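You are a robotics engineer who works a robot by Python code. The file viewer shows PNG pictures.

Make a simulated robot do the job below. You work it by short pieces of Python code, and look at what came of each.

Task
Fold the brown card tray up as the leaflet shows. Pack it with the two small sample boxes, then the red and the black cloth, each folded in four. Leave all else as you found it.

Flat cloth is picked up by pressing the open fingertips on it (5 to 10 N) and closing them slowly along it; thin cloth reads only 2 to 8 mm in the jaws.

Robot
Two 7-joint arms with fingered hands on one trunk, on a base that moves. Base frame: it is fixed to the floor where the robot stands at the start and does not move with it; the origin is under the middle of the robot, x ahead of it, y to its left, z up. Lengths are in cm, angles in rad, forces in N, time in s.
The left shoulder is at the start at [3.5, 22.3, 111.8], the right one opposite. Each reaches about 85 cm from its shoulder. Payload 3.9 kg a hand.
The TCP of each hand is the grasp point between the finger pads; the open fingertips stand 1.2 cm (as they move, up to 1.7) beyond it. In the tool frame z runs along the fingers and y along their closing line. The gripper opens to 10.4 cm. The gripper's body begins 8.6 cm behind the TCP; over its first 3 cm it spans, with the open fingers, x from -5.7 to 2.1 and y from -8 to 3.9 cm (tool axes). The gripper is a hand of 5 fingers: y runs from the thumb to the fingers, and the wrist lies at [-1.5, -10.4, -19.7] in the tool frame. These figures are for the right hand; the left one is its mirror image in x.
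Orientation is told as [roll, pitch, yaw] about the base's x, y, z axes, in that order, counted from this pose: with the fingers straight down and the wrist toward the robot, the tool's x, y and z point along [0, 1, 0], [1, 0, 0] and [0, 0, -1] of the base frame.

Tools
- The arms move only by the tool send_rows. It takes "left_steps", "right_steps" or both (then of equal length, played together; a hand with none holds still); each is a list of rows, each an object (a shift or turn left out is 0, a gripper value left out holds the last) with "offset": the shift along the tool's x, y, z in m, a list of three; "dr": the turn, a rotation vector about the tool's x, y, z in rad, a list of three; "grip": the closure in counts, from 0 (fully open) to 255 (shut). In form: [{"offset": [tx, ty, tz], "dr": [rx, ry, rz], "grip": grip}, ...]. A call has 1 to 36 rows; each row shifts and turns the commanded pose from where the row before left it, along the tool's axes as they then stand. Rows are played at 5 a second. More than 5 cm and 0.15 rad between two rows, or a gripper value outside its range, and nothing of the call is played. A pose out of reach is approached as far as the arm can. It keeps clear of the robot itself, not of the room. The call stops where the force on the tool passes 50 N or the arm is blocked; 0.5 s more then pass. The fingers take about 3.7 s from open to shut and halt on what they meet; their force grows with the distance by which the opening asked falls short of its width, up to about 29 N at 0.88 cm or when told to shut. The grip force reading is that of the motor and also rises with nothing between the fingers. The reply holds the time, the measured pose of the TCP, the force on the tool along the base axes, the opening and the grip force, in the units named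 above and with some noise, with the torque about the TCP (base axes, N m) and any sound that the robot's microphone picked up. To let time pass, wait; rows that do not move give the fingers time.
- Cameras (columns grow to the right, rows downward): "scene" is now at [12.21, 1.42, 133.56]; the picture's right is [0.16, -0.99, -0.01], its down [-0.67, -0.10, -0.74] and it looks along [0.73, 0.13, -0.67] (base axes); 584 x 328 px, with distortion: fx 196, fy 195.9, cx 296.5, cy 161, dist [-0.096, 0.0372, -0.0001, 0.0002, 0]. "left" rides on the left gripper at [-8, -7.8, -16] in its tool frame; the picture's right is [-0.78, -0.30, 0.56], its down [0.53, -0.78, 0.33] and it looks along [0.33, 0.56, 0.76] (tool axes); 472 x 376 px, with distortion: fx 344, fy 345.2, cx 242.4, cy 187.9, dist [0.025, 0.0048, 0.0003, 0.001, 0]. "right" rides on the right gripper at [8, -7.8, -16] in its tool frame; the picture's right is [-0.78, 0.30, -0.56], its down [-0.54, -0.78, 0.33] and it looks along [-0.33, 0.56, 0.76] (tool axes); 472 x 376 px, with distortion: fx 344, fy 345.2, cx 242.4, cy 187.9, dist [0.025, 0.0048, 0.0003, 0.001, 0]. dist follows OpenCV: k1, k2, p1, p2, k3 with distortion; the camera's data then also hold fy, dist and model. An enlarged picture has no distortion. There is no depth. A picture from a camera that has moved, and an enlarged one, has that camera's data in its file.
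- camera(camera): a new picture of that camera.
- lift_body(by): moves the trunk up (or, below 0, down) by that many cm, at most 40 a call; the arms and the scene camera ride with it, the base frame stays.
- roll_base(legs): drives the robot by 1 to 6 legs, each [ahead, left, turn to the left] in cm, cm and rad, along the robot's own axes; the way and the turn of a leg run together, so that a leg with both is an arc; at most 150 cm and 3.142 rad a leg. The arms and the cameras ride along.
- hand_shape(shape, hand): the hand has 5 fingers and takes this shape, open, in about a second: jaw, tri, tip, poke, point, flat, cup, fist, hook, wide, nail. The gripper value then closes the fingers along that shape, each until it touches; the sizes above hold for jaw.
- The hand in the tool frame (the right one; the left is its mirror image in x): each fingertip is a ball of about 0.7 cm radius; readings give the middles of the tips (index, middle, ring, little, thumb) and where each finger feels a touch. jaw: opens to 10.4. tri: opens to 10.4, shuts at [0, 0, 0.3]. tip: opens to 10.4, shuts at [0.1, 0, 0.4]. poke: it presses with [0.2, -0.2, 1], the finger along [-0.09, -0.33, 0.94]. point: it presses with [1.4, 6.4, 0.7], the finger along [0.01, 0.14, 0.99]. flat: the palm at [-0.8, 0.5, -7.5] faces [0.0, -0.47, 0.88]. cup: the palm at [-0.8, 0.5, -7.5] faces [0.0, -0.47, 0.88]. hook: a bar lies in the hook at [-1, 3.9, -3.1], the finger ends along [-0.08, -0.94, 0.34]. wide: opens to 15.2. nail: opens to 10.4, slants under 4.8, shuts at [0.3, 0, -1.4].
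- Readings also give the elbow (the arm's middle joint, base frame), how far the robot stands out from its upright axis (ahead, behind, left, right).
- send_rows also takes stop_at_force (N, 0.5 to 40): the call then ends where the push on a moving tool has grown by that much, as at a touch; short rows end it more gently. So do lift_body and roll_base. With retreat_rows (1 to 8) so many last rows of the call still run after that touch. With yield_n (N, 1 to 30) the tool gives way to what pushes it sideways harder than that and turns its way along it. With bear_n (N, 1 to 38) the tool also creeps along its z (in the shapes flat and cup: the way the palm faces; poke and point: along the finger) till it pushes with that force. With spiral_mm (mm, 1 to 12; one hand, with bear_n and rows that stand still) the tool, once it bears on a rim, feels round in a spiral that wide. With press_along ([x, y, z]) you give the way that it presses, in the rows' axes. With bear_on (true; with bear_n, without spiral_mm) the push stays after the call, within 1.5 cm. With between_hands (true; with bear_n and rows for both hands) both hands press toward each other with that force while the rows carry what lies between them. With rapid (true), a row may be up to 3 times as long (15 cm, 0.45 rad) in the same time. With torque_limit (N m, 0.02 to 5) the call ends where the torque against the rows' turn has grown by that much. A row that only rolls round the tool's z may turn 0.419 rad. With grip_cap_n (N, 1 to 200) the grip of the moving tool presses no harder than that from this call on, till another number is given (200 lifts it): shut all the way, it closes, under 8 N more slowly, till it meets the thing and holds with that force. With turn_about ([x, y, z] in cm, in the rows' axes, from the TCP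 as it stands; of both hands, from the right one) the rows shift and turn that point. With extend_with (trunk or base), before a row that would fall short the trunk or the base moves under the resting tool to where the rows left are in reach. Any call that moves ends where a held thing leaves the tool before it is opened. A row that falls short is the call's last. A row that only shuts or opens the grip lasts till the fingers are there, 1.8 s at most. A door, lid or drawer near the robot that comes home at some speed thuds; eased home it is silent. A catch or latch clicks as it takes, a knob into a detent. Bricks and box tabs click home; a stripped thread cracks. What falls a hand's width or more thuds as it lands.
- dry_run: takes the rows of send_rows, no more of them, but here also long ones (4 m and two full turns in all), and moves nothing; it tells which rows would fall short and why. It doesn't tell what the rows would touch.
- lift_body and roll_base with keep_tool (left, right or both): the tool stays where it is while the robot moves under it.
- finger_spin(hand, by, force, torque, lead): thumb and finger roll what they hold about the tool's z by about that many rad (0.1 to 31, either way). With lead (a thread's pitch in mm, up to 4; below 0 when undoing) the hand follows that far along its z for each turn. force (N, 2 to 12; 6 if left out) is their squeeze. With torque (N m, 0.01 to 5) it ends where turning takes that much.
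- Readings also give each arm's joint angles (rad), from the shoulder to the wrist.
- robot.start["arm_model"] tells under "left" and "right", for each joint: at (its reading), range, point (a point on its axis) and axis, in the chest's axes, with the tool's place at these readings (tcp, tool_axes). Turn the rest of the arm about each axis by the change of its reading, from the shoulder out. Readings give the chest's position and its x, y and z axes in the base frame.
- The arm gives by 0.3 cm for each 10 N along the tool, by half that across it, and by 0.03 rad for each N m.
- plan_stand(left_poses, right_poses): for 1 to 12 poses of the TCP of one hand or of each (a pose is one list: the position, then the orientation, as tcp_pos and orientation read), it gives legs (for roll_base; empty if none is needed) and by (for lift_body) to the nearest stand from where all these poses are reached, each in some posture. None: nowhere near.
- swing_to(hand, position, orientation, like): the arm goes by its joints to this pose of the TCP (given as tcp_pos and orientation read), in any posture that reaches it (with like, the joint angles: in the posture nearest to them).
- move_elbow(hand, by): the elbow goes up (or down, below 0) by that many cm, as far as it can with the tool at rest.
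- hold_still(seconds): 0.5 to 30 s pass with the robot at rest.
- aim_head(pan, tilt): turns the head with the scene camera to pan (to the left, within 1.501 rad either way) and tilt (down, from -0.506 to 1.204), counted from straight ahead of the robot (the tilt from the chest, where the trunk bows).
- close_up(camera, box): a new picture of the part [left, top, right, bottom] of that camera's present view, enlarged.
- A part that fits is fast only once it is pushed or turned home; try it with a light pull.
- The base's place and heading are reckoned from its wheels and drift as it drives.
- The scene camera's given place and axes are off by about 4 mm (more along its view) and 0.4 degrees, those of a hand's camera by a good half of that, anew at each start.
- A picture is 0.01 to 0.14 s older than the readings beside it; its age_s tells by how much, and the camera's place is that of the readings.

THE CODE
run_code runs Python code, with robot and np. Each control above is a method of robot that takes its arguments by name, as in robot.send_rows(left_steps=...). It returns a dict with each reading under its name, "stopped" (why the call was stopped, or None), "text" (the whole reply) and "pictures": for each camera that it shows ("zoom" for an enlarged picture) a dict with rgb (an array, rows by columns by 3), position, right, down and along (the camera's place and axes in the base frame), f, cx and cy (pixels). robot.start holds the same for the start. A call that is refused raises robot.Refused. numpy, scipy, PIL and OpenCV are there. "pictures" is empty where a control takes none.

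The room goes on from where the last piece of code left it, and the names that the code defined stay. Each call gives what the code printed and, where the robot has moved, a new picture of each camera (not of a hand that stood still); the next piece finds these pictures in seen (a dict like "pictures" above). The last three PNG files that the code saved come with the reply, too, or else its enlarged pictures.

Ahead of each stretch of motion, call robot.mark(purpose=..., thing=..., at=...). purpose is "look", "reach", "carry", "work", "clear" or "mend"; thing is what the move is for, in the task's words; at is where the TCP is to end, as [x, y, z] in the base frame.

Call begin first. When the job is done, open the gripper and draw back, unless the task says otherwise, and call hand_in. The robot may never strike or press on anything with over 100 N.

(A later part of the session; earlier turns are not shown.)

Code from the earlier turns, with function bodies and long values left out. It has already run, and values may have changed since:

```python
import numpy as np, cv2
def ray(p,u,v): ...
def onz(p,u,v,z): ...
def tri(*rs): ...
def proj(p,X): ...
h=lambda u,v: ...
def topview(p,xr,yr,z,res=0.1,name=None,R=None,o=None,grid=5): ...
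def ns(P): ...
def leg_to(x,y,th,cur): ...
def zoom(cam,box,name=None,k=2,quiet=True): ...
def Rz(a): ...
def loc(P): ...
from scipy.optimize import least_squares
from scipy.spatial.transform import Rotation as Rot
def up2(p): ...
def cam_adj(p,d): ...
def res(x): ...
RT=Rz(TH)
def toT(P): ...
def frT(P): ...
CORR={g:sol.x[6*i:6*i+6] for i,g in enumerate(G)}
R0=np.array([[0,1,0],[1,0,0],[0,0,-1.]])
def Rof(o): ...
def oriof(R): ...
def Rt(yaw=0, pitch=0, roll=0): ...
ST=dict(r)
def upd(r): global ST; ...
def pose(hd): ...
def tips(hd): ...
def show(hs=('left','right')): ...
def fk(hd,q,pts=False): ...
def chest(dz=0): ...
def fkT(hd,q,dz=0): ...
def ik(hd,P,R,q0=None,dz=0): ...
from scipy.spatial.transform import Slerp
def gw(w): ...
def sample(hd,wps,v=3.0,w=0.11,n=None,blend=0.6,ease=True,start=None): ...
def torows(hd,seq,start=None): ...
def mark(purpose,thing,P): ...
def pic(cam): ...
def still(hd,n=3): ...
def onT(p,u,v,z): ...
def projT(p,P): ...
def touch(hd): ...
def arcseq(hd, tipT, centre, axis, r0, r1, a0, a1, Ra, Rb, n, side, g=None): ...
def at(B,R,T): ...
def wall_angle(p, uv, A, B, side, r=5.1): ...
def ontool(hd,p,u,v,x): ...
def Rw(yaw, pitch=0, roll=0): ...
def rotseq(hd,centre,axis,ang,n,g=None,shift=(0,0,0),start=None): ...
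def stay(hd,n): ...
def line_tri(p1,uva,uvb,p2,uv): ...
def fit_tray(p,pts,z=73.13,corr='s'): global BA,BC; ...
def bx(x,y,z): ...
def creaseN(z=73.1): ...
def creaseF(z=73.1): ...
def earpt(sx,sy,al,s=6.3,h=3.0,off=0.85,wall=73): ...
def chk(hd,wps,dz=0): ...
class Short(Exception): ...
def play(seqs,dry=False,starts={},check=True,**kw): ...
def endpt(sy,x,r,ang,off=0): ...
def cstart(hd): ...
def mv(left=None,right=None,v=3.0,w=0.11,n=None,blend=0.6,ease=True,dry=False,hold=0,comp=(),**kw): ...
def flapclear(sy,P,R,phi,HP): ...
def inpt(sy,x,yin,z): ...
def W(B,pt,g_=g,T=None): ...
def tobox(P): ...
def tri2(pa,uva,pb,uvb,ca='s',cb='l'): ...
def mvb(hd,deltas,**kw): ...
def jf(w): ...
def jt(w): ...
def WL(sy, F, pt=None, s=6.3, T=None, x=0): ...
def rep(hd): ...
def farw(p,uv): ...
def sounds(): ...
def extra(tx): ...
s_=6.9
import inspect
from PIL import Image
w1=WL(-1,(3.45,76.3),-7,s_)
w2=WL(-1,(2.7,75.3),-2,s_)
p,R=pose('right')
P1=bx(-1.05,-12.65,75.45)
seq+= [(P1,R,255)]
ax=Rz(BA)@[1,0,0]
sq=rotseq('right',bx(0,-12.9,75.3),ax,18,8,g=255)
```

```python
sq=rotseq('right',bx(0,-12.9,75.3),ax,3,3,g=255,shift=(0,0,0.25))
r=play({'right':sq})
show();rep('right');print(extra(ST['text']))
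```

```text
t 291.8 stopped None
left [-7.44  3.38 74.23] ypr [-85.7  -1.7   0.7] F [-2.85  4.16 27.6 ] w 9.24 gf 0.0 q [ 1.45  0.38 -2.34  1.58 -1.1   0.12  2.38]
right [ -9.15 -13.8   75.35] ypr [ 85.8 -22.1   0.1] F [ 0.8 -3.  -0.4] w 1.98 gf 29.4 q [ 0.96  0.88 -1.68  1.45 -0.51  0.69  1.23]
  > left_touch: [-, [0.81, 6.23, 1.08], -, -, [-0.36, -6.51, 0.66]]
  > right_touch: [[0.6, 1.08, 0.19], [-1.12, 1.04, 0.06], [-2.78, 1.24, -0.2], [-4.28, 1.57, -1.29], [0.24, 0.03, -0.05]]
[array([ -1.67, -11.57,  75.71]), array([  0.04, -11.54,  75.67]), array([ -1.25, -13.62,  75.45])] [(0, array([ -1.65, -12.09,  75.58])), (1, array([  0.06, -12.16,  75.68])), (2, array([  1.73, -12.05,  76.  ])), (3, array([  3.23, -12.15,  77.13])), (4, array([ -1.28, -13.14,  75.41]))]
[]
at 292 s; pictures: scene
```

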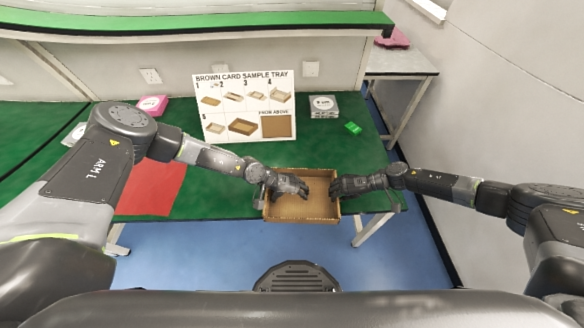

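```python
sq=rotseq('right',bx(0,-12.9,75.4),ax,-28,9,g=255,shift=(0,0,-0.15))
print(tobox(sq[-1][0]))
mark('work','right inner wall of the tray',sq[-1][0])
r=play({'right':sq})
show();rep('right');print(extra(ST['text']))
if 'click' not in ST['text']:
    r=play({'right':rotseq('right',bx(0,-12.9,75.4),ax,0,2,g=255,shift=(0,0,-0.2))},grip_cap_n=8)
    show();rep('right');print(extra(ST['text']))
```

```text
[ -1.04 -13.15  75.33]
t 294.3 stopped None
left [-7.43  3.41 74.24] ypr [-85.6  -1.6   0.7] F [-3.07  4.36 28.5 ] w 9.24 gf 0.0 q [ 1.45  0.38 -2.34  1.58 -1.1   0.12  2.38]
right [ -9.15 -13.68  75.63] ypr [85.4  5.1  0.4] F [-0.24 -4.62  4.9 ] w 1.41 gf 29.2 q [ 1.53  0.65 -2.36  1.67 -0.99  0.33  2.06]
  > left_touch: [-, [0.81, 6.13, 1.13], -, -, [-0.32, -6.46, 0.71]]
  > right_touch: [[0.62, 0.85, 0.29], [-0.99, 0.9, 0.34], [-2.68, 0.77, -0.02], [-4.24, 0.85, -1.33], [0.19, -0.12, -0.1]]
[array([ -1.68, -11.84,  75.29]), array([  0.04, -11.69,  75.34]), array([ -1.31, -13.66,  75.71])] [(0, array([ -1.68, -12.21,  75.27])), (1, array([ -0.07, -12.17,  75.2 ])), (2, array([  1.63, -12.26,  75.56])), (3, array([  3.2 , -12.06,  76.85])), (4, array([ -1.24, -13.14,  75.74]))]
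[]
t 295.3 stopped None
left [-7.44  3.42 74.26] ypr [-85.6  -1.8   0.8] F [-2.3   4.48 28.2 ] w 9.26 gf 0.0 q [ 1.44  0.39 -2.33  1.57 -1.1   0.12  2.38]
right [ -9.14 -13.65  75.54] ypr [85.2  5.2  0.4] F [-0.5  -3.85  5.9 ] w 1.58 gf 9.2 q [ 1.49  0.67 -2.3   1.66 -1.09  0.37  2.13]
  > left_touch: [-, [0.77, 6.18, 1.17], -, -, [-0.41, -6.48, 0.69]]
  > right_touch: [[0.56, 0.91, 0.43], [-1.07, 0.98, 0.32], [-2.81, 0.86, 0.06], -, [0.19, -0.05, 0.03]]
  > heard: click, click
[array([ -1.65, -11.72,  75.02]), array([  0.13, -11.67,  75.18]), array([ -1.21, -13.69,  75.6 ])] [(0, array([ -1.61, -12.14,  75.03])), (1, array([  0.02, -12.06,  75.12])), (2, array([  1.77, -12.16,  75.38])), (4, array([ -1.24, -13.06,  75.52]))]
['heard: click, click']
at 295 s; pictures: scene, right
```

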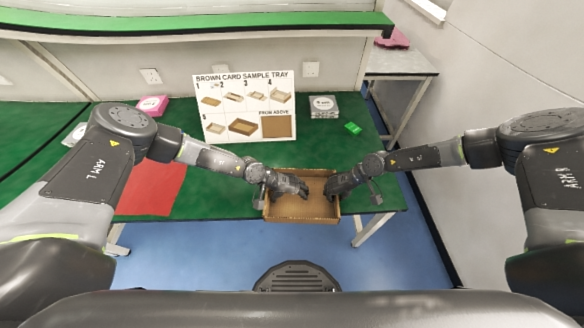

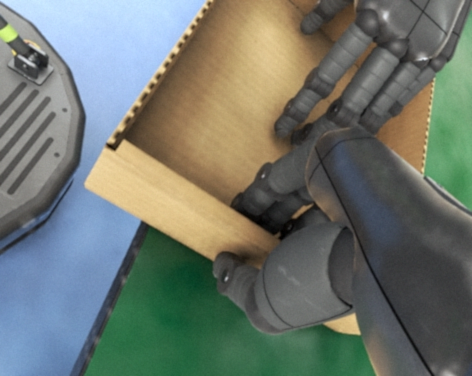

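```python
pl,Rl=pose('left');pr_,Rr=pose('right')
sh=np.array([6.3,0.3,0.05])
Lw=[(pl+[0.3,-0.3,3],Rl,None),(pl+[3,-0.3,7.5],Rl,None),(pl+[6,2,12.5],Rl,None)]
Rwp=[(pr_+[0,0,0.05],Rr,255),(pr_+sh*0.4,Rr,255),(pr_+sh,Rr,255)]
mv(left=Lw,right=Rwp,v=1.2,comp=['left'],dry=True)
print(toT([87.32,-104.87,0]))
for hd in['left','right']: print([j['range'] for j in robot.start['arm_model'][hd]['joints']] if 'joints' in robot.start['arm_model'][hd] else robot.start['arm_model'][hd])
```

```text
every row is in reach
left fingertips at the last pose, as now bent (base frame): [[122.8, -77.6, 86.5], [124.0, -76.3, 86.4], [125.2, -75.2, 86.8], [126.0, -73.9, 88.7], [114.6, -69.1, 86.7]]
right fingertips at the last pose, as now bent (base frame): [[129.1, -87.3, 74.9], [130.4, -86.2, 74.9], [131.7, -85.2, 75.2], [132.9, -84.4, 76.4], [130.7, -88.8, 75.4]]
[-46.29   2.88   0.  ]
{'at': [1.1308, 0.70983, -1.05488, 2.18166, 0.69272, -1.70047, 1.17391], 'range': [[-1.15192, 2.96706], [-0.40143, 2.56563], [-2.56563, 2.56563], [0.03491, 2.51327], [-2.86234, 2.86234], [-2.00713, 2.00713], [-3.00197, 3.00197]], 'point': [[3.89, 15.36, 0.05], [3.89, 22.31, 0.05], [10.64, 28.72, -3.12], [27.83, 42.34, -10.1], [31.7, 33.81, -6.97], [35.78, 15.01, 0.3], [39.46, 15.01, -3.78]], 'axis': [[0.0, -1.0, 0.0001], [0.425, 0.0001, 0.9052], [-0.6866, -0.6517, 0.3224], [-0.0787, -0.3743, -0.924], [-0.1983, 0.9142, -0.3534], [-0.6844, -0.3873, -0.6177], [-0.67, 0.0001, 0.7423]], 'slides': [False, False, False, False, False, False, False], 'tcp': [47.92, 13.5, -18.43], 'tool_axes': [[-0.0005, 1.0, -0.0006], [0.9961, 0.0005, 0.0884], [0.0884, -0.0005, -0.9961]]}
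{'at': [0.62762, 0.68417, -0.65188, 2.38569, 0.46653, -1.81462, 0.93794], 'range': [[-1.15192, 2.96706], [-0.40143, 2.56563], [-2.56563, 2.56563], [0.03491, 2.51327], [-2.86234, 2.86234], [-2.00713, 2.00713], [-3.00197, 3.00197]], 'point': [[3.89, -15.35, 0.06], [3.89, -22.3, 0.06], [8.37, -28.51, -6.1], [20.55, -42.07, -20.16], [25.0, -34.68, -15.34], [30.43, -18.59, -3.74], [34.11, -18.58, -7.83]], 'axis': [[0.0, -1.0, 0.0001], [-0.8089, 0.0, -0.5879], [0.4556, -0.6321, -0.6268], [0.1953, -0.6159, 0.7632], [0.2643, 0.7825, 0.5638], [0.5993, -0.5913, 0.5396], [0.6695, 0.0006, -0.7429]], 'slides': [False, False, False, False, False, False, False], 'tcp': [42.56, -17.08, -22.48], 'tool_axes': [[-0.0006, 1.0, 0.0003], [0.9962, 0.0005, 0.0876], [0.0876, 0.0003, -0.9962]]}
at 297 s; pictures: scene
```

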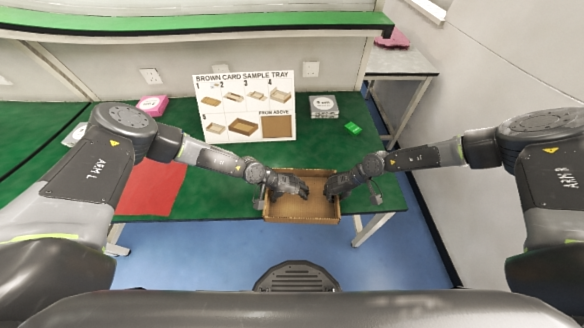

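```python
s0=cstart('left')
Ls,_=sample('left',Lw,n=14,start=s0)
Rs_,_=sample('right',[(pr_+sh,Rr,255)],n=11)
Rs_=[(pr_,Rr,255)]*3+Rs_
mark('carry','brown card tray',pr_+sh)
r=play({'left':Ls,'right':Rs_},starts={'left':s0},grip_cap_n=20)
show();rep('right');print(extra(ST['text']))
z=zoom('scene',[250,140,370,225],'z.png')
```

```text
t 301.6 stopped None
left [-1.45  5.54 86.74] ypr [-85.3   0.    0. ] F [ 0.14  0.01 -0.5 ] w 10.21 gf 0.0 q [ 1.68  0.51 -2.18  1.62 -0.97  0.44  2.34]
right [ -2.8  -13.25  75.43] ypr [85.2  5.1  0.6] F [-0.97 -0.34  4.  ] w 1.32 gf 19.5 q [ 1.4   0.6  -2.13  1.41 -0.96  0.55  1.96]
  > right_touch: [[0.66, 1.1, 0.39], [-1.04, 1.03, 0.37], [-2.64, 0.79, 0.07], [-4.37, 0.54, -1.1], [0.23, 0.13, -0.12]]
[array([  4.56, -10.49,  74.91]), array([  6.36, -10.55,  74.94]), array([  4.97, -12.46,  75.63])] [(0, array([  4.58, -11.03,  74.95])), (1, array([  6.29, -11.1 ,  74.96])), (2, array([  7.89, -11.31,  75.26])), (3, array([  9.63, -11.45,  76.43])), (4, array([  5.02, -11.94,  75.54]))]
[]
at 302 s; pictures: scene, right, left, z.png
```

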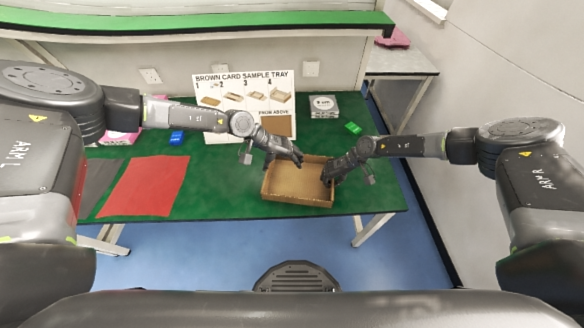

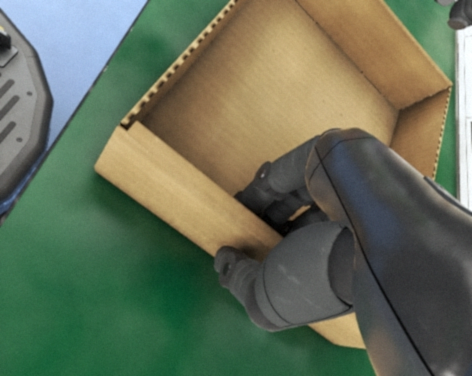

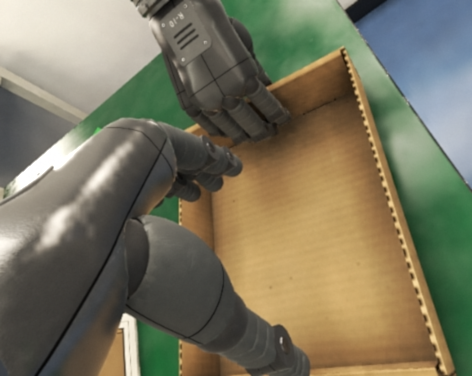

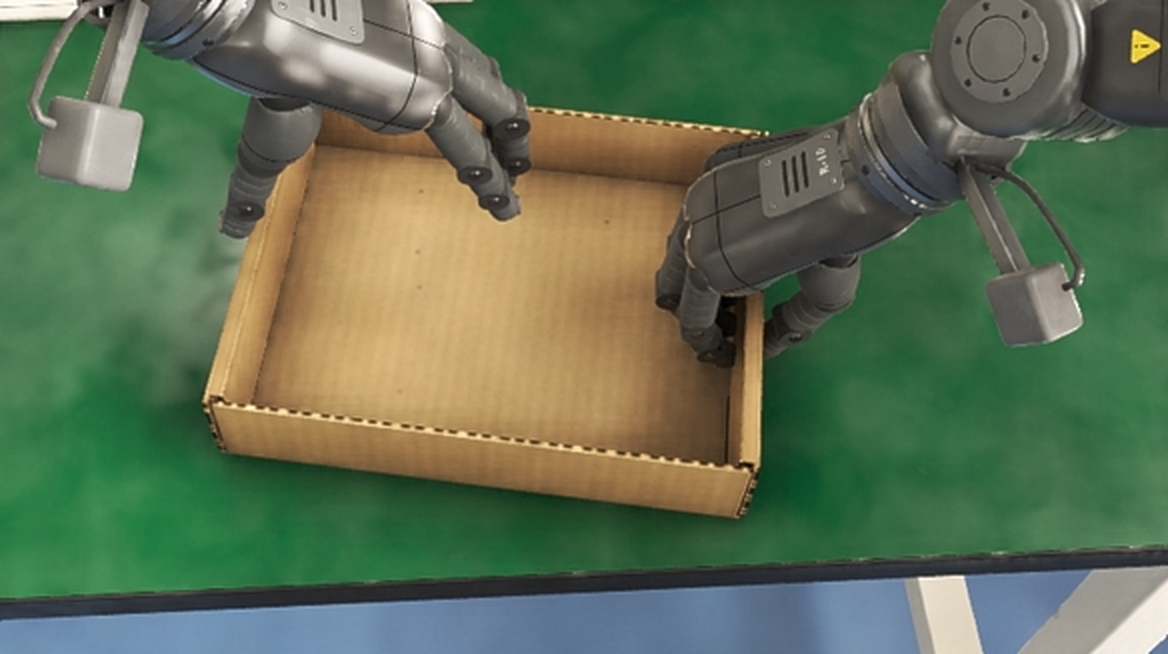

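```python
zg=zoom('scene',[330,114,378,141],'zg.png');zb=zoom('scene',[152,124,200,151],'zb.png');zc=zoom('scene',[70,135,230,225],'zc.png')
print(CORR)
```

```text
{'s': array([-0.14, -0.24, -0.25,  0.  ,  0.  , -0.  ]), 'l': array([-0.1 ,  0.05, -0.04, -0.  ,  0.  ,  0.  ]), 'r': array([ 0.15, -0.  ,  0.14,  0.  , -0.  , -0.  ]), 'o': array([ 0.71,  2.  , -0.08,  0.  ,  0.  , -0.01])}
at 302 s; pictures: zg.png, zb.png, zc.png
```

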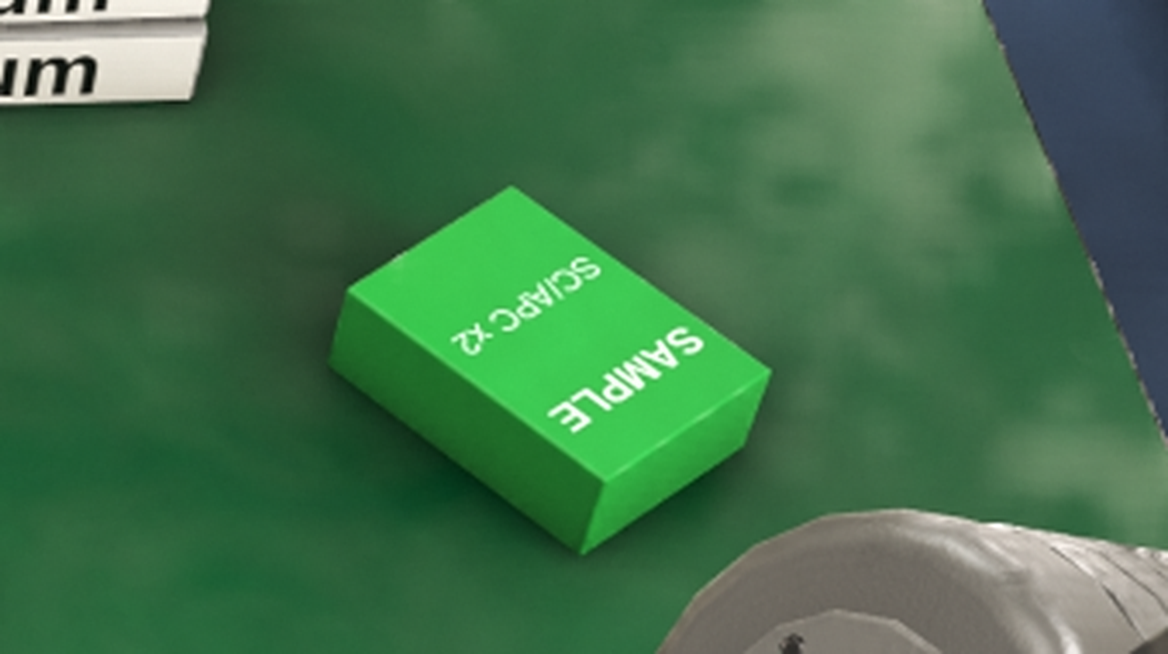

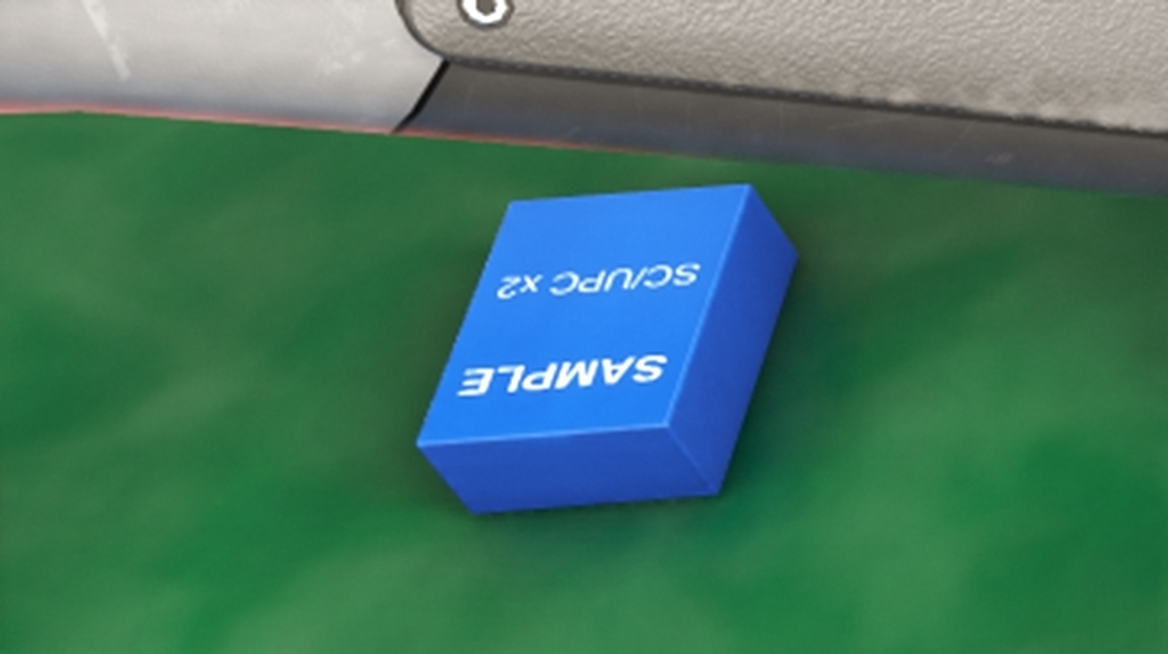

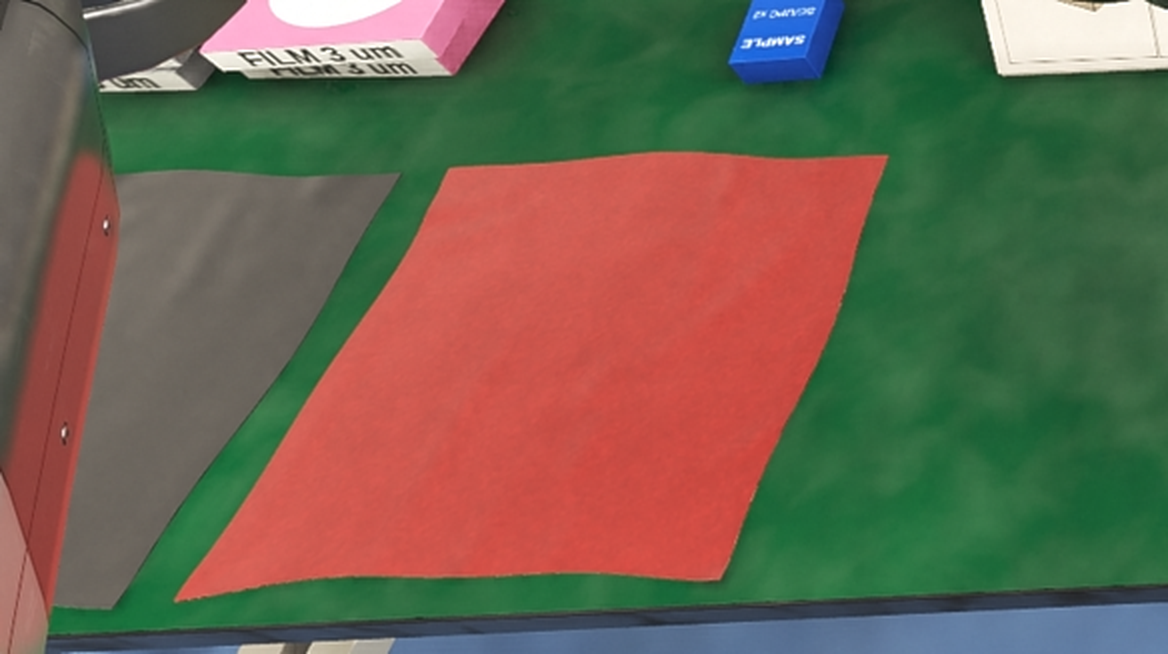

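```python
ZB=72.87
def fitbox(p,obs,x0):
    p=cam_adj(p,CORR['s'])
    def f(x):
        cx,cy,a,L,W,H=x;out=[]
        for (sx,sy,t_),uv in obs.items():
            P=np.r_[Rz(a)[:2,:2]@[sx*L/2,sy*W/2]+[cx,cy],ZB+t_*H];out+=list(projT(p,P)[0]-uv)
        return out
    s=least_squares(f,x0);print(s.x.round(2),np.degrees(s.x[2]).round(1),np.abs(s.fun).max().round(1));return s.x
GB=fitbox(zg,{(1,-1,1):(512,185),(1,1,1):(348,290),(-1,1,1):(604,482),(-1,-1,1):(771,372),(1,1,0):(330,361),(-1,1,0):(583,555),(-1,-1,0):(745,446)},[28,-28,.5,7,4.5,2])
BB=fitbox(zb,{(1,-1,1):(750,184),(1,1,1):(511,202),(-1,1,1):(417,443),(-1,-1,1):(668,424),(1,-1,0):(798,254),(-1,1,0):(476,513),(-1,-1,0):(719,494)},[25,57,.2,7,4.5,2])
pc=cam_adj(zc,CORR['s'])
for n,uv in dict(rNL=(175,601),rNR=(721,580),rFR=(888,155),rFL=(448,168),kNR=(112,608),kFR=(401,173),e1=(60,633),e2=(1160,585),leaf=(998,73),film=(452,75)).items(): print(n,onT(pc,*uv,ZB+.1).round(1))
def fit_top(p,pts,zt=78.7):
    p=cam_adj(p,CORR['s'])
    def f(x):
        out=[]
        for (a,b,c),uv in pts: out+=list(projT(p,np.r_[Rz(x[2])[:2,:2]@[a,b]+x[:2],c if c else x[3]])[0]-uv)
        return out
    s=least_squares(f,[0,0,0,zt]);print(s.x.round(2),np.degrees(s.x[2]).round(1),np.abs(s.fun).max().round(1));return s.x
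x=fit_top(z,[((-10.05,12.95,0),(203,402)),((-10.05,-12.95,0),(759,472)),((10.05,-12.95,0),(769,133)),((-10.05,12.95,72.9),(217,451)),((-10.05,-12.95,72.9),(741,518)),((9.73,12.08,73.13),(315,146))])
BC=x[:2];BA=x[2]
```

```text
[ 28.07 -28.01   0.62   6.98   4.93   2.06] 35.6 2.1
[26.29 57.41  0.06  6.93  4.94  2.17] 3.7 1.1
rNL [-12.4  77.2  73. ]
rNR [-12.5  48.9  73. ]
rFR [15.9 48.1 73. ]
rFL [16.2 76.6 73. ]
kNR [-12.6  80.3  73. ]
kFR [15.9 79.5 73. ]
e1 [-13.8  82.1  73. ]
e2 [-13.8  25.6  73. ]
leaf [22.8 42.6 73. ]
film [24.4 80.2 73. ]
[ 0.77 -0.62 -0.18 78.24] -10.4 6.8
at 302 s; pictures: none, as the robot has not moved
```

```python
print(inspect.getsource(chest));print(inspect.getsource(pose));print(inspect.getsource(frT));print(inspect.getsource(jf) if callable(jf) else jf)
print([l for l in robot.start['text'].split('\n') if l.startswith(('chest','stands','trunk'))])
print([l for l in ST['text'].split('\n') if l.startswith(('chest','stands','trunk','robot x'))])
def ori(R):  # T-frame tool rotation -> base rpy
    return Rot.from_matrix(RT@R@R0.T).as_euler('xyz').tolist()
def bp(P,R): return [float(x) for x in frT(P)]+ori(R)
print(bp(*pose('right')),ST['right_tcp_pos'],ST['right_orientation'])
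ba=np.degrees(BA)
Rg=Rt(35.6,0,15);Rgp=Rt(ba,0,15)
print('tool x,y,z',Rg.T.round(2),'wrist',Rg@[-1.5,-10.4,-19.7])
Rb=Rt(-86.3,0,-20);Rbp=Rt(-90+ba,0,-20);print('wrist',Rb@[1.5,-10.4,-19.7])
r=robot.plan_stand(right_poses=[bp([28,-28,74.3],Rg),bp(bx(3,-6,74.6),Rgp)]);print(r['text'])
r=robot.plan_stand(left_poses=[bp([26.3,57.4,74.3],Rb),bp(bx(-4.7,-7.3,74.6),Rbp)],right_poses=[bp([28,-28,74.3],Rg),bp(bx(3,-6,74.6),Rgp)]);print(r['text'])
ps=cam_adj(pic('scene'),CORR['s'])
print(onT(ps,355,246,0),onT(ps,362,216,68),onT(ps,128,250,0),onT(ps,110,228,40))
zoom('scene',[60,190,420,328],'z.png')
```

```text
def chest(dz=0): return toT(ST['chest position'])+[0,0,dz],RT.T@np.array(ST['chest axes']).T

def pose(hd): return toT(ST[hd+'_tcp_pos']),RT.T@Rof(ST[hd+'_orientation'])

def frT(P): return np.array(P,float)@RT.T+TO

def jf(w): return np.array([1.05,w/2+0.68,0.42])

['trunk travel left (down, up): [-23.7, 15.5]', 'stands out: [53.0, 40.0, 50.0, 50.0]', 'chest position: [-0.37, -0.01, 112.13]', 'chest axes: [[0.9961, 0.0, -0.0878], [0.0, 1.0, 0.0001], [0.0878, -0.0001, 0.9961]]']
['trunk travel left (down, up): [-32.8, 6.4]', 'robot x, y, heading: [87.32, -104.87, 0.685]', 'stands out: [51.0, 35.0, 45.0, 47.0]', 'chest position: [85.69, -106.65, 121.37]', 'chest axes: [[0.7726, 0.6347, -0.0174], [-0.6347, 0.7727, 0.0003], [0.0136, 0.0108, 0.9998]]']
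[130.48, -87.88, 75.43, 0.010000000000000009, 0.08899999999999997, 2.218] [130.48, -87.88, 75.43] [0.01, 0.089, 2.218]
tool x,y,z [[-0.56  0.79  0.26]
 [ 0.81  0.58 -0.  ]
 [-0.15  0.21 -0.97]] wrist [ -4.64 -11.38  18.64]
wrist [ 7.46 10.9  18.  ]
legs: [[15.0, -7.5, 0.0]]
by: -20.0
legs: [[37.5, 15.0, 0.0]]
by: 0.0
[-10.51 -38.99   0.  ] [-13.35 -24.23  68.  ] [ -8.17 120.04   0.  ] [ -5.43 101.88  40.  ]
at 302 s; pictures: scene, z.png
```

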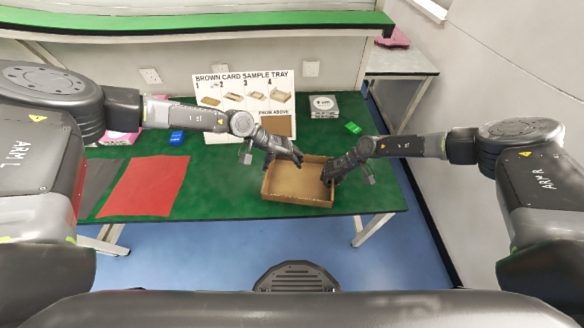

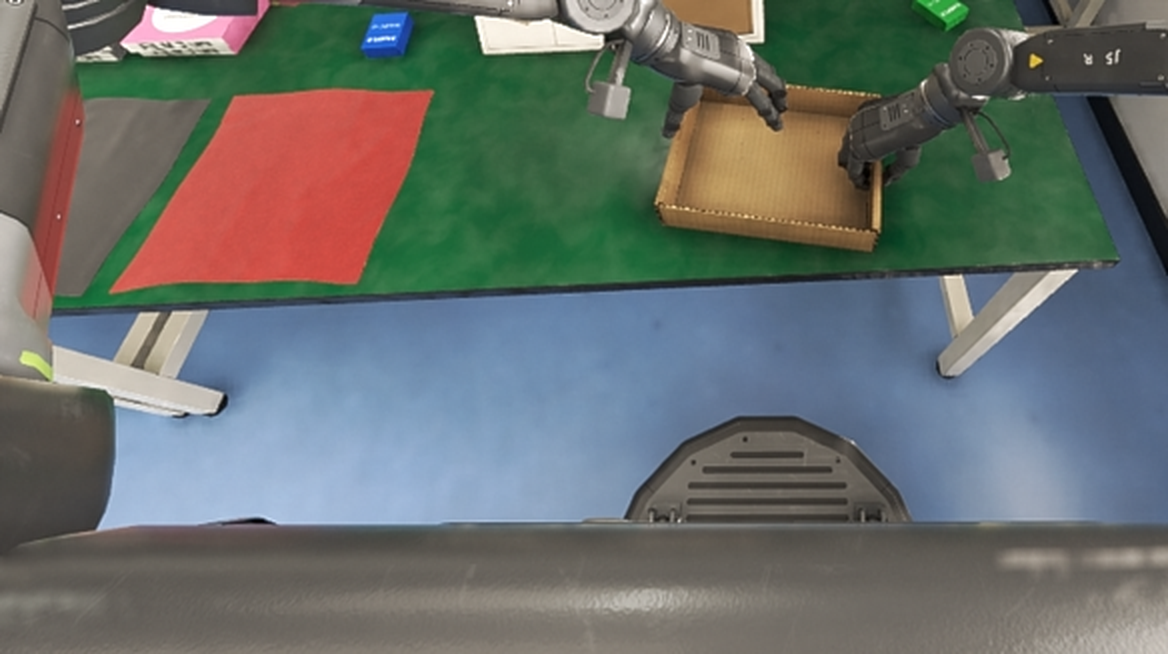

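```python
HYP=None
def chest(dz=0):
    if HYP is not None:
        X,Y,th,zc=HYP
        pt=np.interp(zc,[100,112.13,121.4],[0.2,0.088,0.017]);fx=np.interp(zc,[100,112.13,121.4],[2.5,-0.37,-2.5])
        Q=Rz(np.radians(th))
        return np.array([X,Y,zc+dz])+Q@[fx,0,0],Q@Rot.from_rotvec([0,pt,0]).as_matrix()
    return toT(ST['chest position'])+[0,0,dz],RT.T@np.array(ST['chest axes']).T
def chk2(hd,wps,q0,hyp):
    global HYP
    HYP=hyp;q=np.array(q0)
    try:
        for wp in wps:
            q,e=ik(hd,np.array(wp[0],float),wp[1],q);print(hd[0],np.round(wp[0],1),q.round(2),round(e,2),'elb',fkT(hd,q)[2][3].round(0))
    finally: HYP=None
    return q
Rg=Rt(35.6,0,-15);Rgp=Rt(ba,0,-15);Rb=Rt(-86.3,0,25);Rbp=Rt(-90+ba,0,25)
for hyp in [(-36,18,0,112),(-35,18,0,108),(-33,18,0,112)]:
    print(hyp)
    chk2('right',[([28,-28,82],Rg),([28,-28,74.3],Rg),(bx(3,-6,84),Rgp),(bx(3,-6,74.6),Rgp)],[0.9,0.5,-0.8,1.2,0.4,-0.8,0.5],hyp)
    chk2('left',[([26.3,57.4,82],Rb),([26.3,57.4,74.3],Rb),(bx(-4.7,-7.3,84),Rbp),(bx(-4.7,-7.3,74.6),Rbp)],ST['left_joint angles'],hyp)
```

```text
(-36, 18, 0, 112)
r [ 28 -28  82] [ 1.    0.78 -0.52  0.98  1.17 -1.08 -0.86] 0.0 elb [-12. -27.  98.]
r [ 28.  -28.   74.3] [ 0.93  0.7  -0.52  0.82  1.19 -0.94 -1.  ] 0.0 elb [-12. -25.  96.]
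r [ 2.6 -7.1 84. ] [ 1.11  0.99 -1.31  2.39  0.54 -1.81  1.33] 0.01 elb [-15. -31. 102.]
r [ 2.6 -7.1 74.6] [ 0.95  0.96 -1.45  2.24  0.29 -1.63  1.4 ] 0.0 elb [-17. -30.  98.]
l [26.3 57.4 82. ] [ 1.53  0.88 -1.77  0.86 -0.66  1.    1.12] 0.0 elb [-10.  64. 108.]
l [26.3 57.4 74.3] [ 1.35  0.78 -1.71  0.67 -0.58  0.99  0.95] 0.0 elb [ -9.  62. 104.]
l [-5.2 -6.9 84. ] [ 0.83 -0.21 -1.25  1.77 -2.64  1.37  2.81] 0.0 elb [-11.  32.  89.]
l [-5.2 -6.9 74.6] [ 0.77 -0.13 -1.39  1.63 -2.71  1.11  2.82] 0.01 elb [-12.  34.  87.]
(-35, 18, 0, 108)
r [ 28 -28  82] [ 1.03  0.87 -0.52  1.14  1.19 -1.16 -0.76] 0.0 elb [-12. -29.  95.]
r [ 28.  -28.   74.3] [ 0.92  0.81 -0.52  1.05  1.19 -1.01 -0.85] 0.0 elb [-13. -27.  93.]
r [ 2.6 -7.1 84. ] [ 1.51  1.03 -1.56  2.49  0.75 -1.81  1.48] 0.03 elb [-12. -31. 104.]
r [ 2.6 -7.1 74.6] [ 1.32  1.   -1.73  2.38  0.44 -1.67  1.56] 0.01 elb [-13. -31. 100.]
l [26.3 57.4 82. ] [ 1.69  0.99 -1.82  1.05 -0.71  0.99  1.23] 0.0 elb [-11.  67. 107.]
l [26.3 57.4 74.3] [ 1.51  0.93 -1.78  0.94 -0.63  0.92  1.07] 0.0 elb [-10.  65. 103.]
l [-5.2 -6.9 84. ] [ 0.88 -0.28 -1.2   1.84 -2.65  1.51  2.83] 0.01 elb [-9. 30. 85.]
l [-5.2 -6.9 74.6] [ 0.79 -0.16 -1.35  1.75 -2.73  1.26  2.83] 0.02 elb [-10.  33.  83.]
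(-33, 18, 0, 112)
r [ 28 -28  82] [ 0.9   0.88 -0.53  1.16  1.21 -1.06 -0.77] 0.0 elb [-13. -29.  98.]
r [ 28.  -28.   74.3] [ 0.81  0.81 -0.54  1.03  1.22 -0.92 -0.88] 0.0 elb [-13. -27.  95.]
r [ 2.6 -7.1 84. ] [ 1.24  1.03 -1.5   2.49  0.56 -1.81  1.47] 0.03 elb [-12. -31. 104.]
r [ 2.6 -7.1 74.6] [ 1.07  0.99 -1.66  2.33  0.29 -1.65  1.54] 0.0 elb [-13. -31. 101.]
l [26.3 57.4 82. ] [ 1.56  1.   -1.81  1.06 -0.69  0.92  1.16] 0.0 elb [-10.  67. 109.]
l [26.3 57.4 74.3] [ 1.37  0.91 -1.75  0.91 -0.6   0.88  0.99] 0.0 elb [ -9.  65. 105.]
l [-5.2 -6.9 84. ] [ 0.78 -0.23 -1.28  1.83 -2.71  1.42  2.84] 0.02 elb [-9. 31. 88.]
l [-5.2 -6.9 74.6] [ 0.7  -0.14 -1.41  1.7  -2.78  1.16  2.85] 0.03 elb [-11.  34.  86.]
at 302 s; pictures: none, as the robot has not moved
```

```python
Rg=Rt(35.6,0,-15);Rgp=Rt(ba,0,-15);Rb=Rt(-86.3,0,20);Rbp=Rt(ba,0,20)
def path(a,b,n):
    sl=Slerp([0,1],Rot.from_matrix([a[1],b[1]]));return [(np.array(a[0])*(1-s)+np.array(b[0])*s,sl(s).as_matrix()) for s in np.arange(1,n+1)/n]
for hyp in [(-35,17,0,121.4),(-36,17,0,113)]:
    print(hyp)
    chk2('right',[([28,-28,82],Rg),([28,-28,74.3],Rg),(bx(3,-6,84),Rgp),(bx(3,-6,74.6),Rgp)],[0.9,0.5,-0.8,1.2,0.4,-0.8,0.5],hyp)
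    chk2('right',path(([8,1,87],pose('right')[1]),([28,-28,82],Rg),4)+path(([28,-28,82],Rg),(bx(3,-6,84),Rgp),4),ST['right_joint angles'],hyp)
    chk2('left',[([26.3,57.4,82],Rb),([26.3,57.4,74.3],Rb)]+path(([26.3,57.4,84],Rb),(bx(-4.8,-7.5,84),Rbp),6)+[(bx(-4.8,-7.5,74.6),Rbp)],ST['left_joint angles'],hyp)
```

```text
(-35, 17, 0, 121.4)
r [ 28 -28  82] [ 0.88  0.62 -0.48  0.7   1.16 -0.9  -1.06] 0.0 elb [-12. -24. 105.]
r [ 28.  -28.   74.3] [ 1.    0.45 -0.43  0.18  1.31 -0.73 -1.5 ] 0.32 elb [ -8. -19. 107.]
r [ 2.6 -7.1 84. ] [-0.05 -0.2  -0.01  2.2  -0.48 -1.47 -0.09] 0.0 elb [-34.   1.  89.]
r [ 2.6 -7.1 74.6] [-0.15 -0.18  0.01  1.96 -0.47 -1.17  0.04] 0.0 elb [-37.   0.  89.]
r [13.  -6.2 85.8] [ 1.67  0.85 -2.19  1.56 -1.    0.57  2.16] 0.0 elb [-11. -29. 122.]
r [ 18.  -13.5  84.5] [ 1.61  0.89 -2.16  1.37 -0.96  0.52  2.12] 0.0 elb [-12. -30. 121.]
r [ 23.  -20.8  83.2] [ 1.5   0.87 -2.08  1.11 -0.88  0.48  2.07] 0.0 elb [-11. -29. 118.]
r [ 28. -28.  82.] [ 1.34  0.76 -1.93  0.7  -0.75  0.5   1.95] 0.0 elb [-10. -27. 115.]
r [ 21.7 -22.8  82.5] [ 1.71  0.81 -2.55  1.25 -1.27  0.12  2.98] 1.94 elb [-10. -28. 123.]
r [ 15.3 -17.5  83. ] [ 1.75  0.87 -2.55  1.37 -1.15  0.15  2.98] 9.33 elb [-12. -30. 123.]
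r [  9.  -12.3  83.5] [ 1.73  0.96 -2.55  1.5  -1.05  0.1   2.98] 16.53 elb [-14. -32. 123.]
r [ 2.6 -7.1 84. ] [ 1.66  0.71 -2.37  2.2   0.53 -1.39  1.94] 0.0 elb [ -8. -26. 122.]
l [26.3 57.4 82. ] [ 1.24  0.53 -1.75  0.16 -0.5   1.24  0.85] 0.83 elb [ -6.  54. 111.]
l [26.3 57.4 74.3] [ 1.11  0.49 -1.73  0.14 -0.43  1.11  0.76] 3.18 elb [ -7.  53. 107.]
l [21.  46.6 84. ] [ 1.6   0.85 -2.23  1.3  -0.52  0.41  1.43] 0.0 elb [-11.  63. 120.]
l [15.8 35.9 84. ] [ 1.71  0.73 -2.37  1.74  0.58 -0.27  0.66] 0.0 elb [ -8.  60. 123.]
l [10.5 25.1 84. ] [ 1.55  0.54 -2.15  1.93  0.42 -0.84  1.07] 0.0 elb [ -5.  55. 119.]
l [ 5.2 14.4 84. ] [ 1.43  0.18 -2.03  1.89  0.5  -1.3   1.33] 0.0 elb [ -2.  43. 115.]
l [-0.   3.6 84. ] [ 1.28 -0.2  -1.91  1.62  0.58 -1.62  1.46] 0.0 elb [ -4.  31. 111.]
l [-5.3 -7.1 84. ] [ 0.77 -0.38 -1.57  1.4   0.05 -1.85  1.24] 4.64 elb [-13.  25. 100.]
l [-5.3 -7.1 74.6] [ 0.57 -0.38 -1.57  1.18 -0.15 -1.63  1.23] 4.45 elb [-18.  25.  96.]
(-36, 17, 0, 113)
r [ 28 -28  82] [ 0.98  0.77 -0.54  0.98  1.16 -1.05 -0.84] 0.0 elb [-13. -27.  99.]
r [ 28.  -28.   74.3] [ 0.92  0.68 -0.54  0.81  1.19 -0.91 -0.98] 0.0 elb [-12. -25.  97.]
r [ 2.6 -7.1 84. ] [ 1.11  0.95 -1.36  2.37  0.52 -1.81  1.36] 0.01 elb [-15. -31. 103.]
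r [ 2.6 -7.1 74.6] [ 0.95  0.91 -1.49  2.21  0.28 -1.63  1.43] 0.0 elb [-16. -30.  99.]
r [13.  -6.2 85.8] [ 1.92  0.94 -2.15  1.69 -1.07  0.73  2.3 ] 0.0 elb [-13. -31. 117.]
r [ 18.  -13.5  84.5] [ 1.88  0.98 -2.16  1.52 -1.07  0.66  2.3 ] 0.0 elb [-13. -32. 116.]
r [ 23.  -20.8  83.2] [ 1.8   0.97 -2.14  1.3  -1.04  0.59  2.28] 0.0 elb [-13. -31. 115.]
r [ 28. -28.  82.] [ 1.67  0.9  -2.06  0.98 -0.95  0.54  2.23] 0.0 elb [-11. -30. 112.]
r [ 21.7 -22.8  82.5] [ 2.02  0.92 -2.55  1.42 -1.32  0.31  2.98] 2.46 elb [-13. -31. 119.]
r [ 15.3 -17.5  83. ] [ 2.08  1.01 -2.55  1.53 -1.23  0.37  2.98] 10.19 elb [-15. -32. 119.]
r [  9.  -12.3  83.5] [ 2.09  1.12 -2.55  1.64 -1.16  0.38  2.98] 17.93 elb [-18. -34. 118.]
r [ 2.6 -7.1 84. ] [ 2.02  1.28 -2.55  1.79 -1.12  0.25  2.98] 25.42 elb [-22. -36. 115.]
l [26.3 57.4 82. ] [ 1.5   0.78 -1.78  0.63 -0.63  1.15  1.09] 0.0 elb [ -8.  61. 109.]
l [26.3 57.4 74.3] [ 1.32  0.57 -1.71  0.23 -0.55  1.23  0.88] 0.02 elb [ -6.  55. 103.]
l [21.  46.6 84. ] [ 1.76  0.99 -2.04  1.48 -0.97  0.58  1.86] 0.0 elb [-13.  66. 114.]
l [15.8 35.9 84. ] [ 0.88  0.86 -0.88  1.9  -2.15  1.06  2.81] 0.0 elb [-16.  63.  98.]
l [10.5 25.1 84. ] [ 0.52  0.24 -0.54  2.09 -2.83  1.6   2.9 ] 0.05 elb [-17.  46.  84.]
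l [ 5.2 14.4 84. ] [ 0.55  0.07 -0.58  2.05 -2.84  1.71  2.98] 9.62 elb [-17.  41.  84.]
l [-0.   3.6 84. ] [ 0.51 -0.1  -0.59  1.93 -2.84  1.68  2.98] 20.22 elb [-18.  35.  84.]
l [-5.3 -7.1 84. ] [ 0.44 -0.25 -0.61  1.74 -2.84  1.51  2.98] 30.47 elb [-20.  30.  84.]
l [-5.3 -7.1 74.6] [ 0.26 -0.2  -0.61  1.6  -2.84  1.15  2.98] 29.34 elb [-26.  32.  82.]
at 302 s; pictures: none, as the robot has not moved
```

```python
for uv in[(440,265),(415,215),(455,290),(400,150)]: print(onT(ps,*uv,0).round(0))
Rg=Rt(35.6,0,-10);Rgp=Rt(ba,0,-10);Rb=Rt(-86.3,0,22);Rbp=Rt(-90+ba,0,22)
hyp=(-35.5,19,0,112)
chk2('right',[([28,-28,82],Rg),([28,-28,74.3],Rg)]+path(([28,-28,82],Rg),(bx(3.2,8.5,84),Rgp),3)+[(bx(3.2,8.5,74.6),Rgp)],[0.9,0.5,-0.8,1.2,0.4,-0.8,0.5],hyp)
chk2('left',[([26.3,57.4,82],Rb),([26.3,57.4,74.3],Rb)]+path(([26.3,57.4,84],Rb),(bx(-4.7,6.9,84),Rbp),3)+[(bx(-4.7,6.9,74.6),Rbp)],ST['left_joint angles'],hyp)
def swingpath(hd,q0,q1):
    for s in np.linspace(0,1,9):
        P,R,J=fkT(hd,np.array(q0)*(1-s)+np.array(q1)*s);print(P.round(0),'z',R[:,2].round(2),'elb',J[3].round(0))
qa,e=ik('right',np.array([-2,-17,87.]),pose('right')[1]);print(qa.round(2),e)
qb,e=ik('right',np.array([10,-38,93.]),Rg,[0.9,0.6,-0.6,1.3,1.0,-1.1,-0.5]);print(qb.round(2),e)
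swingpath('right',qa,qb)
```

```text
[-27. -94.   0.]
[  9. -90.   0.]
[-41. -97.   0.]
[  72. -101.    0.]
r [ 28 -28  82] [ 1.04  0.74 -0.45  0.85  1.19 -1.17 -0.94] 0.0 elb [-11. -25.  99.]
r [ 28.  -28.   74.3] [ 0.99  0.66 -0.44  0.67  1.21 -1.03 -1.1 ] 0.0 elb [-10. -23.  97.]
r [ 20.5 -16.3  82.7] [ 0.63  0.73 -0.28  1.66  0.75 -1.32 -0.13] 0.0 elb [-18. -25.  92.]
r [13.  -4.6 83.3] [ 0.54  0.53 -0.4   2.08  0.32 -1.69  0.39] 0.0 elb [-18. -19.  87.]
r [ 5.5  7.2 84. ] [ 1.48  0.57 -1.68  2.21  0.73 -1.81  1.73] 0.0 elb [ -4. -19. 106.]
r [ 5.5  7.2 74.6] [ 1.32  0.54 -1.82  2.07  0.51 -1.67  1.78] 0.0 elb [ -5. -18. 102.]
l [26.3 57.4 82. ] [ 1.55  0.87 -1.79  0.87 -0.67  1.02  1.17] 0.0 elb [ -9.  65. 109.]
l [26.3 57.4 74.3] [ 1.37  0.77 -1.74  0.68 -0.6   1.    1.01] 0.0 elb [ -8.  63. 104.]
l [16.7 40.6 84. ] [ 1.75  0.99 -1.97  1.69 -1.04  0.62  1.78] 0.0 elb [-13.  68. 113.]
l [ 7.  23.8 84. ] [ 1.6   0.77 -1.81  2.07 -1.86  0.62  2.73] 0.0 elb [ -7.  63. 110.]
l [-2.6  7.  84. ] [ 0.88  0.19 -1.17  2.08 -2.4   1.35  2.8 ] 0.0 elb [-8. 46. 90.]
l [-2.6  7.  74.6] [ 0.74  0.24 -1.27  1.95 -2.52  1.12  2.71] 0.0 elb [-12.  47.  86.]
[ 1.66  0.77 -2.12  1.58 -0.94  0.73  2.03] 4.881414328396474e-05
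[ 0.8   0.82 -0.5   1.33  1.16 -1.18 -0.59] 4.233473869366171e-05
[ -2. -17.  87.] z [-0.02 -0.09 -1.  ] elb [-22. -42. 122.]
[  5. -10.  93.] z [ 0.26  0.23 -0.94] elb [-22. -42. 120.]
[12. -9. 99.] z [ 0.55  0.33 -0.77] elb [-22. -42. 118.]
[ 19. -13. 104.] z [ 0.75  0.22 -0.63] elb [-23. -43. 115.]
[ 23. -20. 106.] z [ 0.8  -0.   -0.61] elb [-24. -43. 113.]
[ 23. -28. 104.] z [ 0.69 -0.2  -0.7 ] elb [-25. -43. 111.]
[ 21. -34. 100.] z [ 0.48 -0.29 -0.83] elb [-26. -43. 110.]
[ 16. -37.  96.] z [ 0.26 -0.26 -0.93] elb [-28. -44. 108.]
[ 10. -38.  93.] z [ 0.1  -0.14 -0.98] elb [-29. -44. 106.]
at 302 s; pictures: none, as the robot has not moved
```

```python
for q0 in [[1.3,0.8,-1.5,1.3,1.0,-0.6,0.2],[1.5,.8,-1.9,1.3,.6,-.3,.6]]:
    qb,e=ik('right',np.array([10,-38,93.]),Rg,q0);print(qb.round(2),e);swingpath('right',qa,qb)
pr_,Rr=pose('right')
wps=[(pr_+[0,0,2],Rr,gw(4.5)),(pr_+[0,-0.5,7],Rr,gw(5)),(pr_+[4,-8,14],Rt(65,0,-4),gw(7)),([10,-38,93],Rg,gw(9.2))]
sq,_=sample('right',wps,v=4,w=0.14);print(len(sq))
def dryl(hd,wps):
    print(robot.dry_run(**{hd+'_steps':torows(hd,[(np.array(w[0],float),w[1],0) for w in wps])})['text'])
dryl('right',wps+[([17,-35,86],Rg),([-5,-9,93],Rgp),([-5,-9,84],Rgp)])
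```

```text
[ 1.26  1.03 -1.35  1.33  1.56 -0.82 -0.5 ] 0.0002465190904938835
[ -2. -17.  87.] z [-0.02 -0.09 -1.  ] elb [-22. -42. 122.]
[  3. -13.  91.] z [ 0.18  0.18 -0.97] elb [-23. -43. 121.]
[ 10. -13.  95.] z [ 0.41  0.28 -0.86] elb [-23. -44. 120.]
[ 15. -17.  99.] z [ 0.6   0.22 -0.77] elb [-24. -44. 119.]
[ 19. -23. 100.] z [ 0.67  0.05 -0.74] elb [-25. -45. 118.]
[ 20. -30.  99.] z [ 0.61 -0.13 -0.79] elb [-26. -46. 118.]
[ 18. -35.  97.] z [ 0.45 -0.23 -0.86] elb [-27. -46. 117.]
[ 14. -38.  94.] z [ 0.26 -0.23 -0.94] elb [-28. -47. 116.]
[ 10. -38.  93.] z [ 0.1  -0.14 -0.98] elb [-29. -48. 116.]
[ 1.41  1.04 -1.58  1.33  1.66 -0.74 -0.5 ] 0.00048179282797833714
[ -2. -17.  87.] z [-0.02 -0.09 -1.  ] elb [-22. -42. 122.]
[  3. -14.  91.] z [ 0.17  0.17 -0.97] elb [-23. -43. 121.]
[  9. -14.  95.] z [ 0.39  0.27 -0.88] elb [-23. -44. 121.]
[ 15. -18.  98.] z [ 0.57  0.21 -0.8 ] elb [-24. -45. 120.]
[ 18. -24.  99.] z [ 0.64  0.05 -0.77] elb [-25. -45. 120.]
[ 19. -30.  99.] z [ 0.59 -0.12 -0.8 ] elb [-26. -46. 119.]
[ 18. -35.  96.] z [ 0.44 -0.22 -0.87] elb [-27. -47. 119.]
[ 14. -38.  94.] z [ 0.26 -0.23 -0.94] elb [-28. -47. 118.]
[ 10. -38.  93.] z [ 0.1  -0.14 -0.98] elb [-29. -48. 118.]
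19
right hand would fall short: row 6, 7 (row 6: joint 5, 7 at its end (1 is at the shoulder); short by 18.8 cm and 0.454 rad; another posture of the arm reaches the last pose; with extend_with the robot looks for a place from which the rows are in reach)
right fingertips at the last pose, as now bent (base frame): [[126.9, -85.0, 83.5], [127.8, -86.5, 83.8], [128.4, -87.9, 84.4], [128.9, -89.2, 85.9], [125.4, -86.3, 84.0]]
at 302 s; pictures: scene
```

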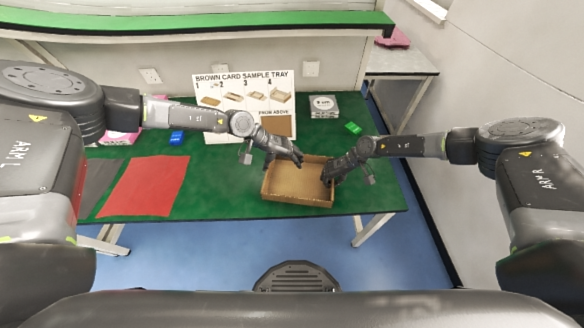

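```python
pr_,Rr=pose('right');pl,Rl=pose('left')
mark('clear','brown card tray',[-1.5,-17,87])
play({'right':[(pr_,Rr,gw(3.6))]},grip_cap_n=200)
print(ST['right_width'],touch('right'),extra(ST['text']))
mv(right=[(pr_+[0,0,2.5],Rr,gw(5)),(pr_+[0,-0.3,6.5],Rr,gw(6.5)),([-1.5,-17,87],Rt(80,3,0),gw(8))],left=[([1,15,90],Rt(-86,0,8),gw(9)),([5,32,94],Rb,gw(7.6))],v=3.5)
show()
z=zoom('scene',[250,140,370,225],'z.png')
```

```text
3.78 [] []
t 307.1 stopped None
left [ 5.03 32.02 93.99] ypr [-86.4   0.   22. ] F [ 0.22 -0.2  -0.2 ] w 7.59 gf 0.0 q [ 1.72  1.17 -2.01  1.62 -0.93  0.69  1.62]
right [ -1.46 -16.99  87.03] ypr [80.3  3.   0.1] F [0.47 0.38 0.2 ] w 7.72 gf 0.0 q [ 1.66  0.79 -2.13  1.6  -0.93  0.66  2.08]
at 307 s; pictures: scene, right, left, z.png
```

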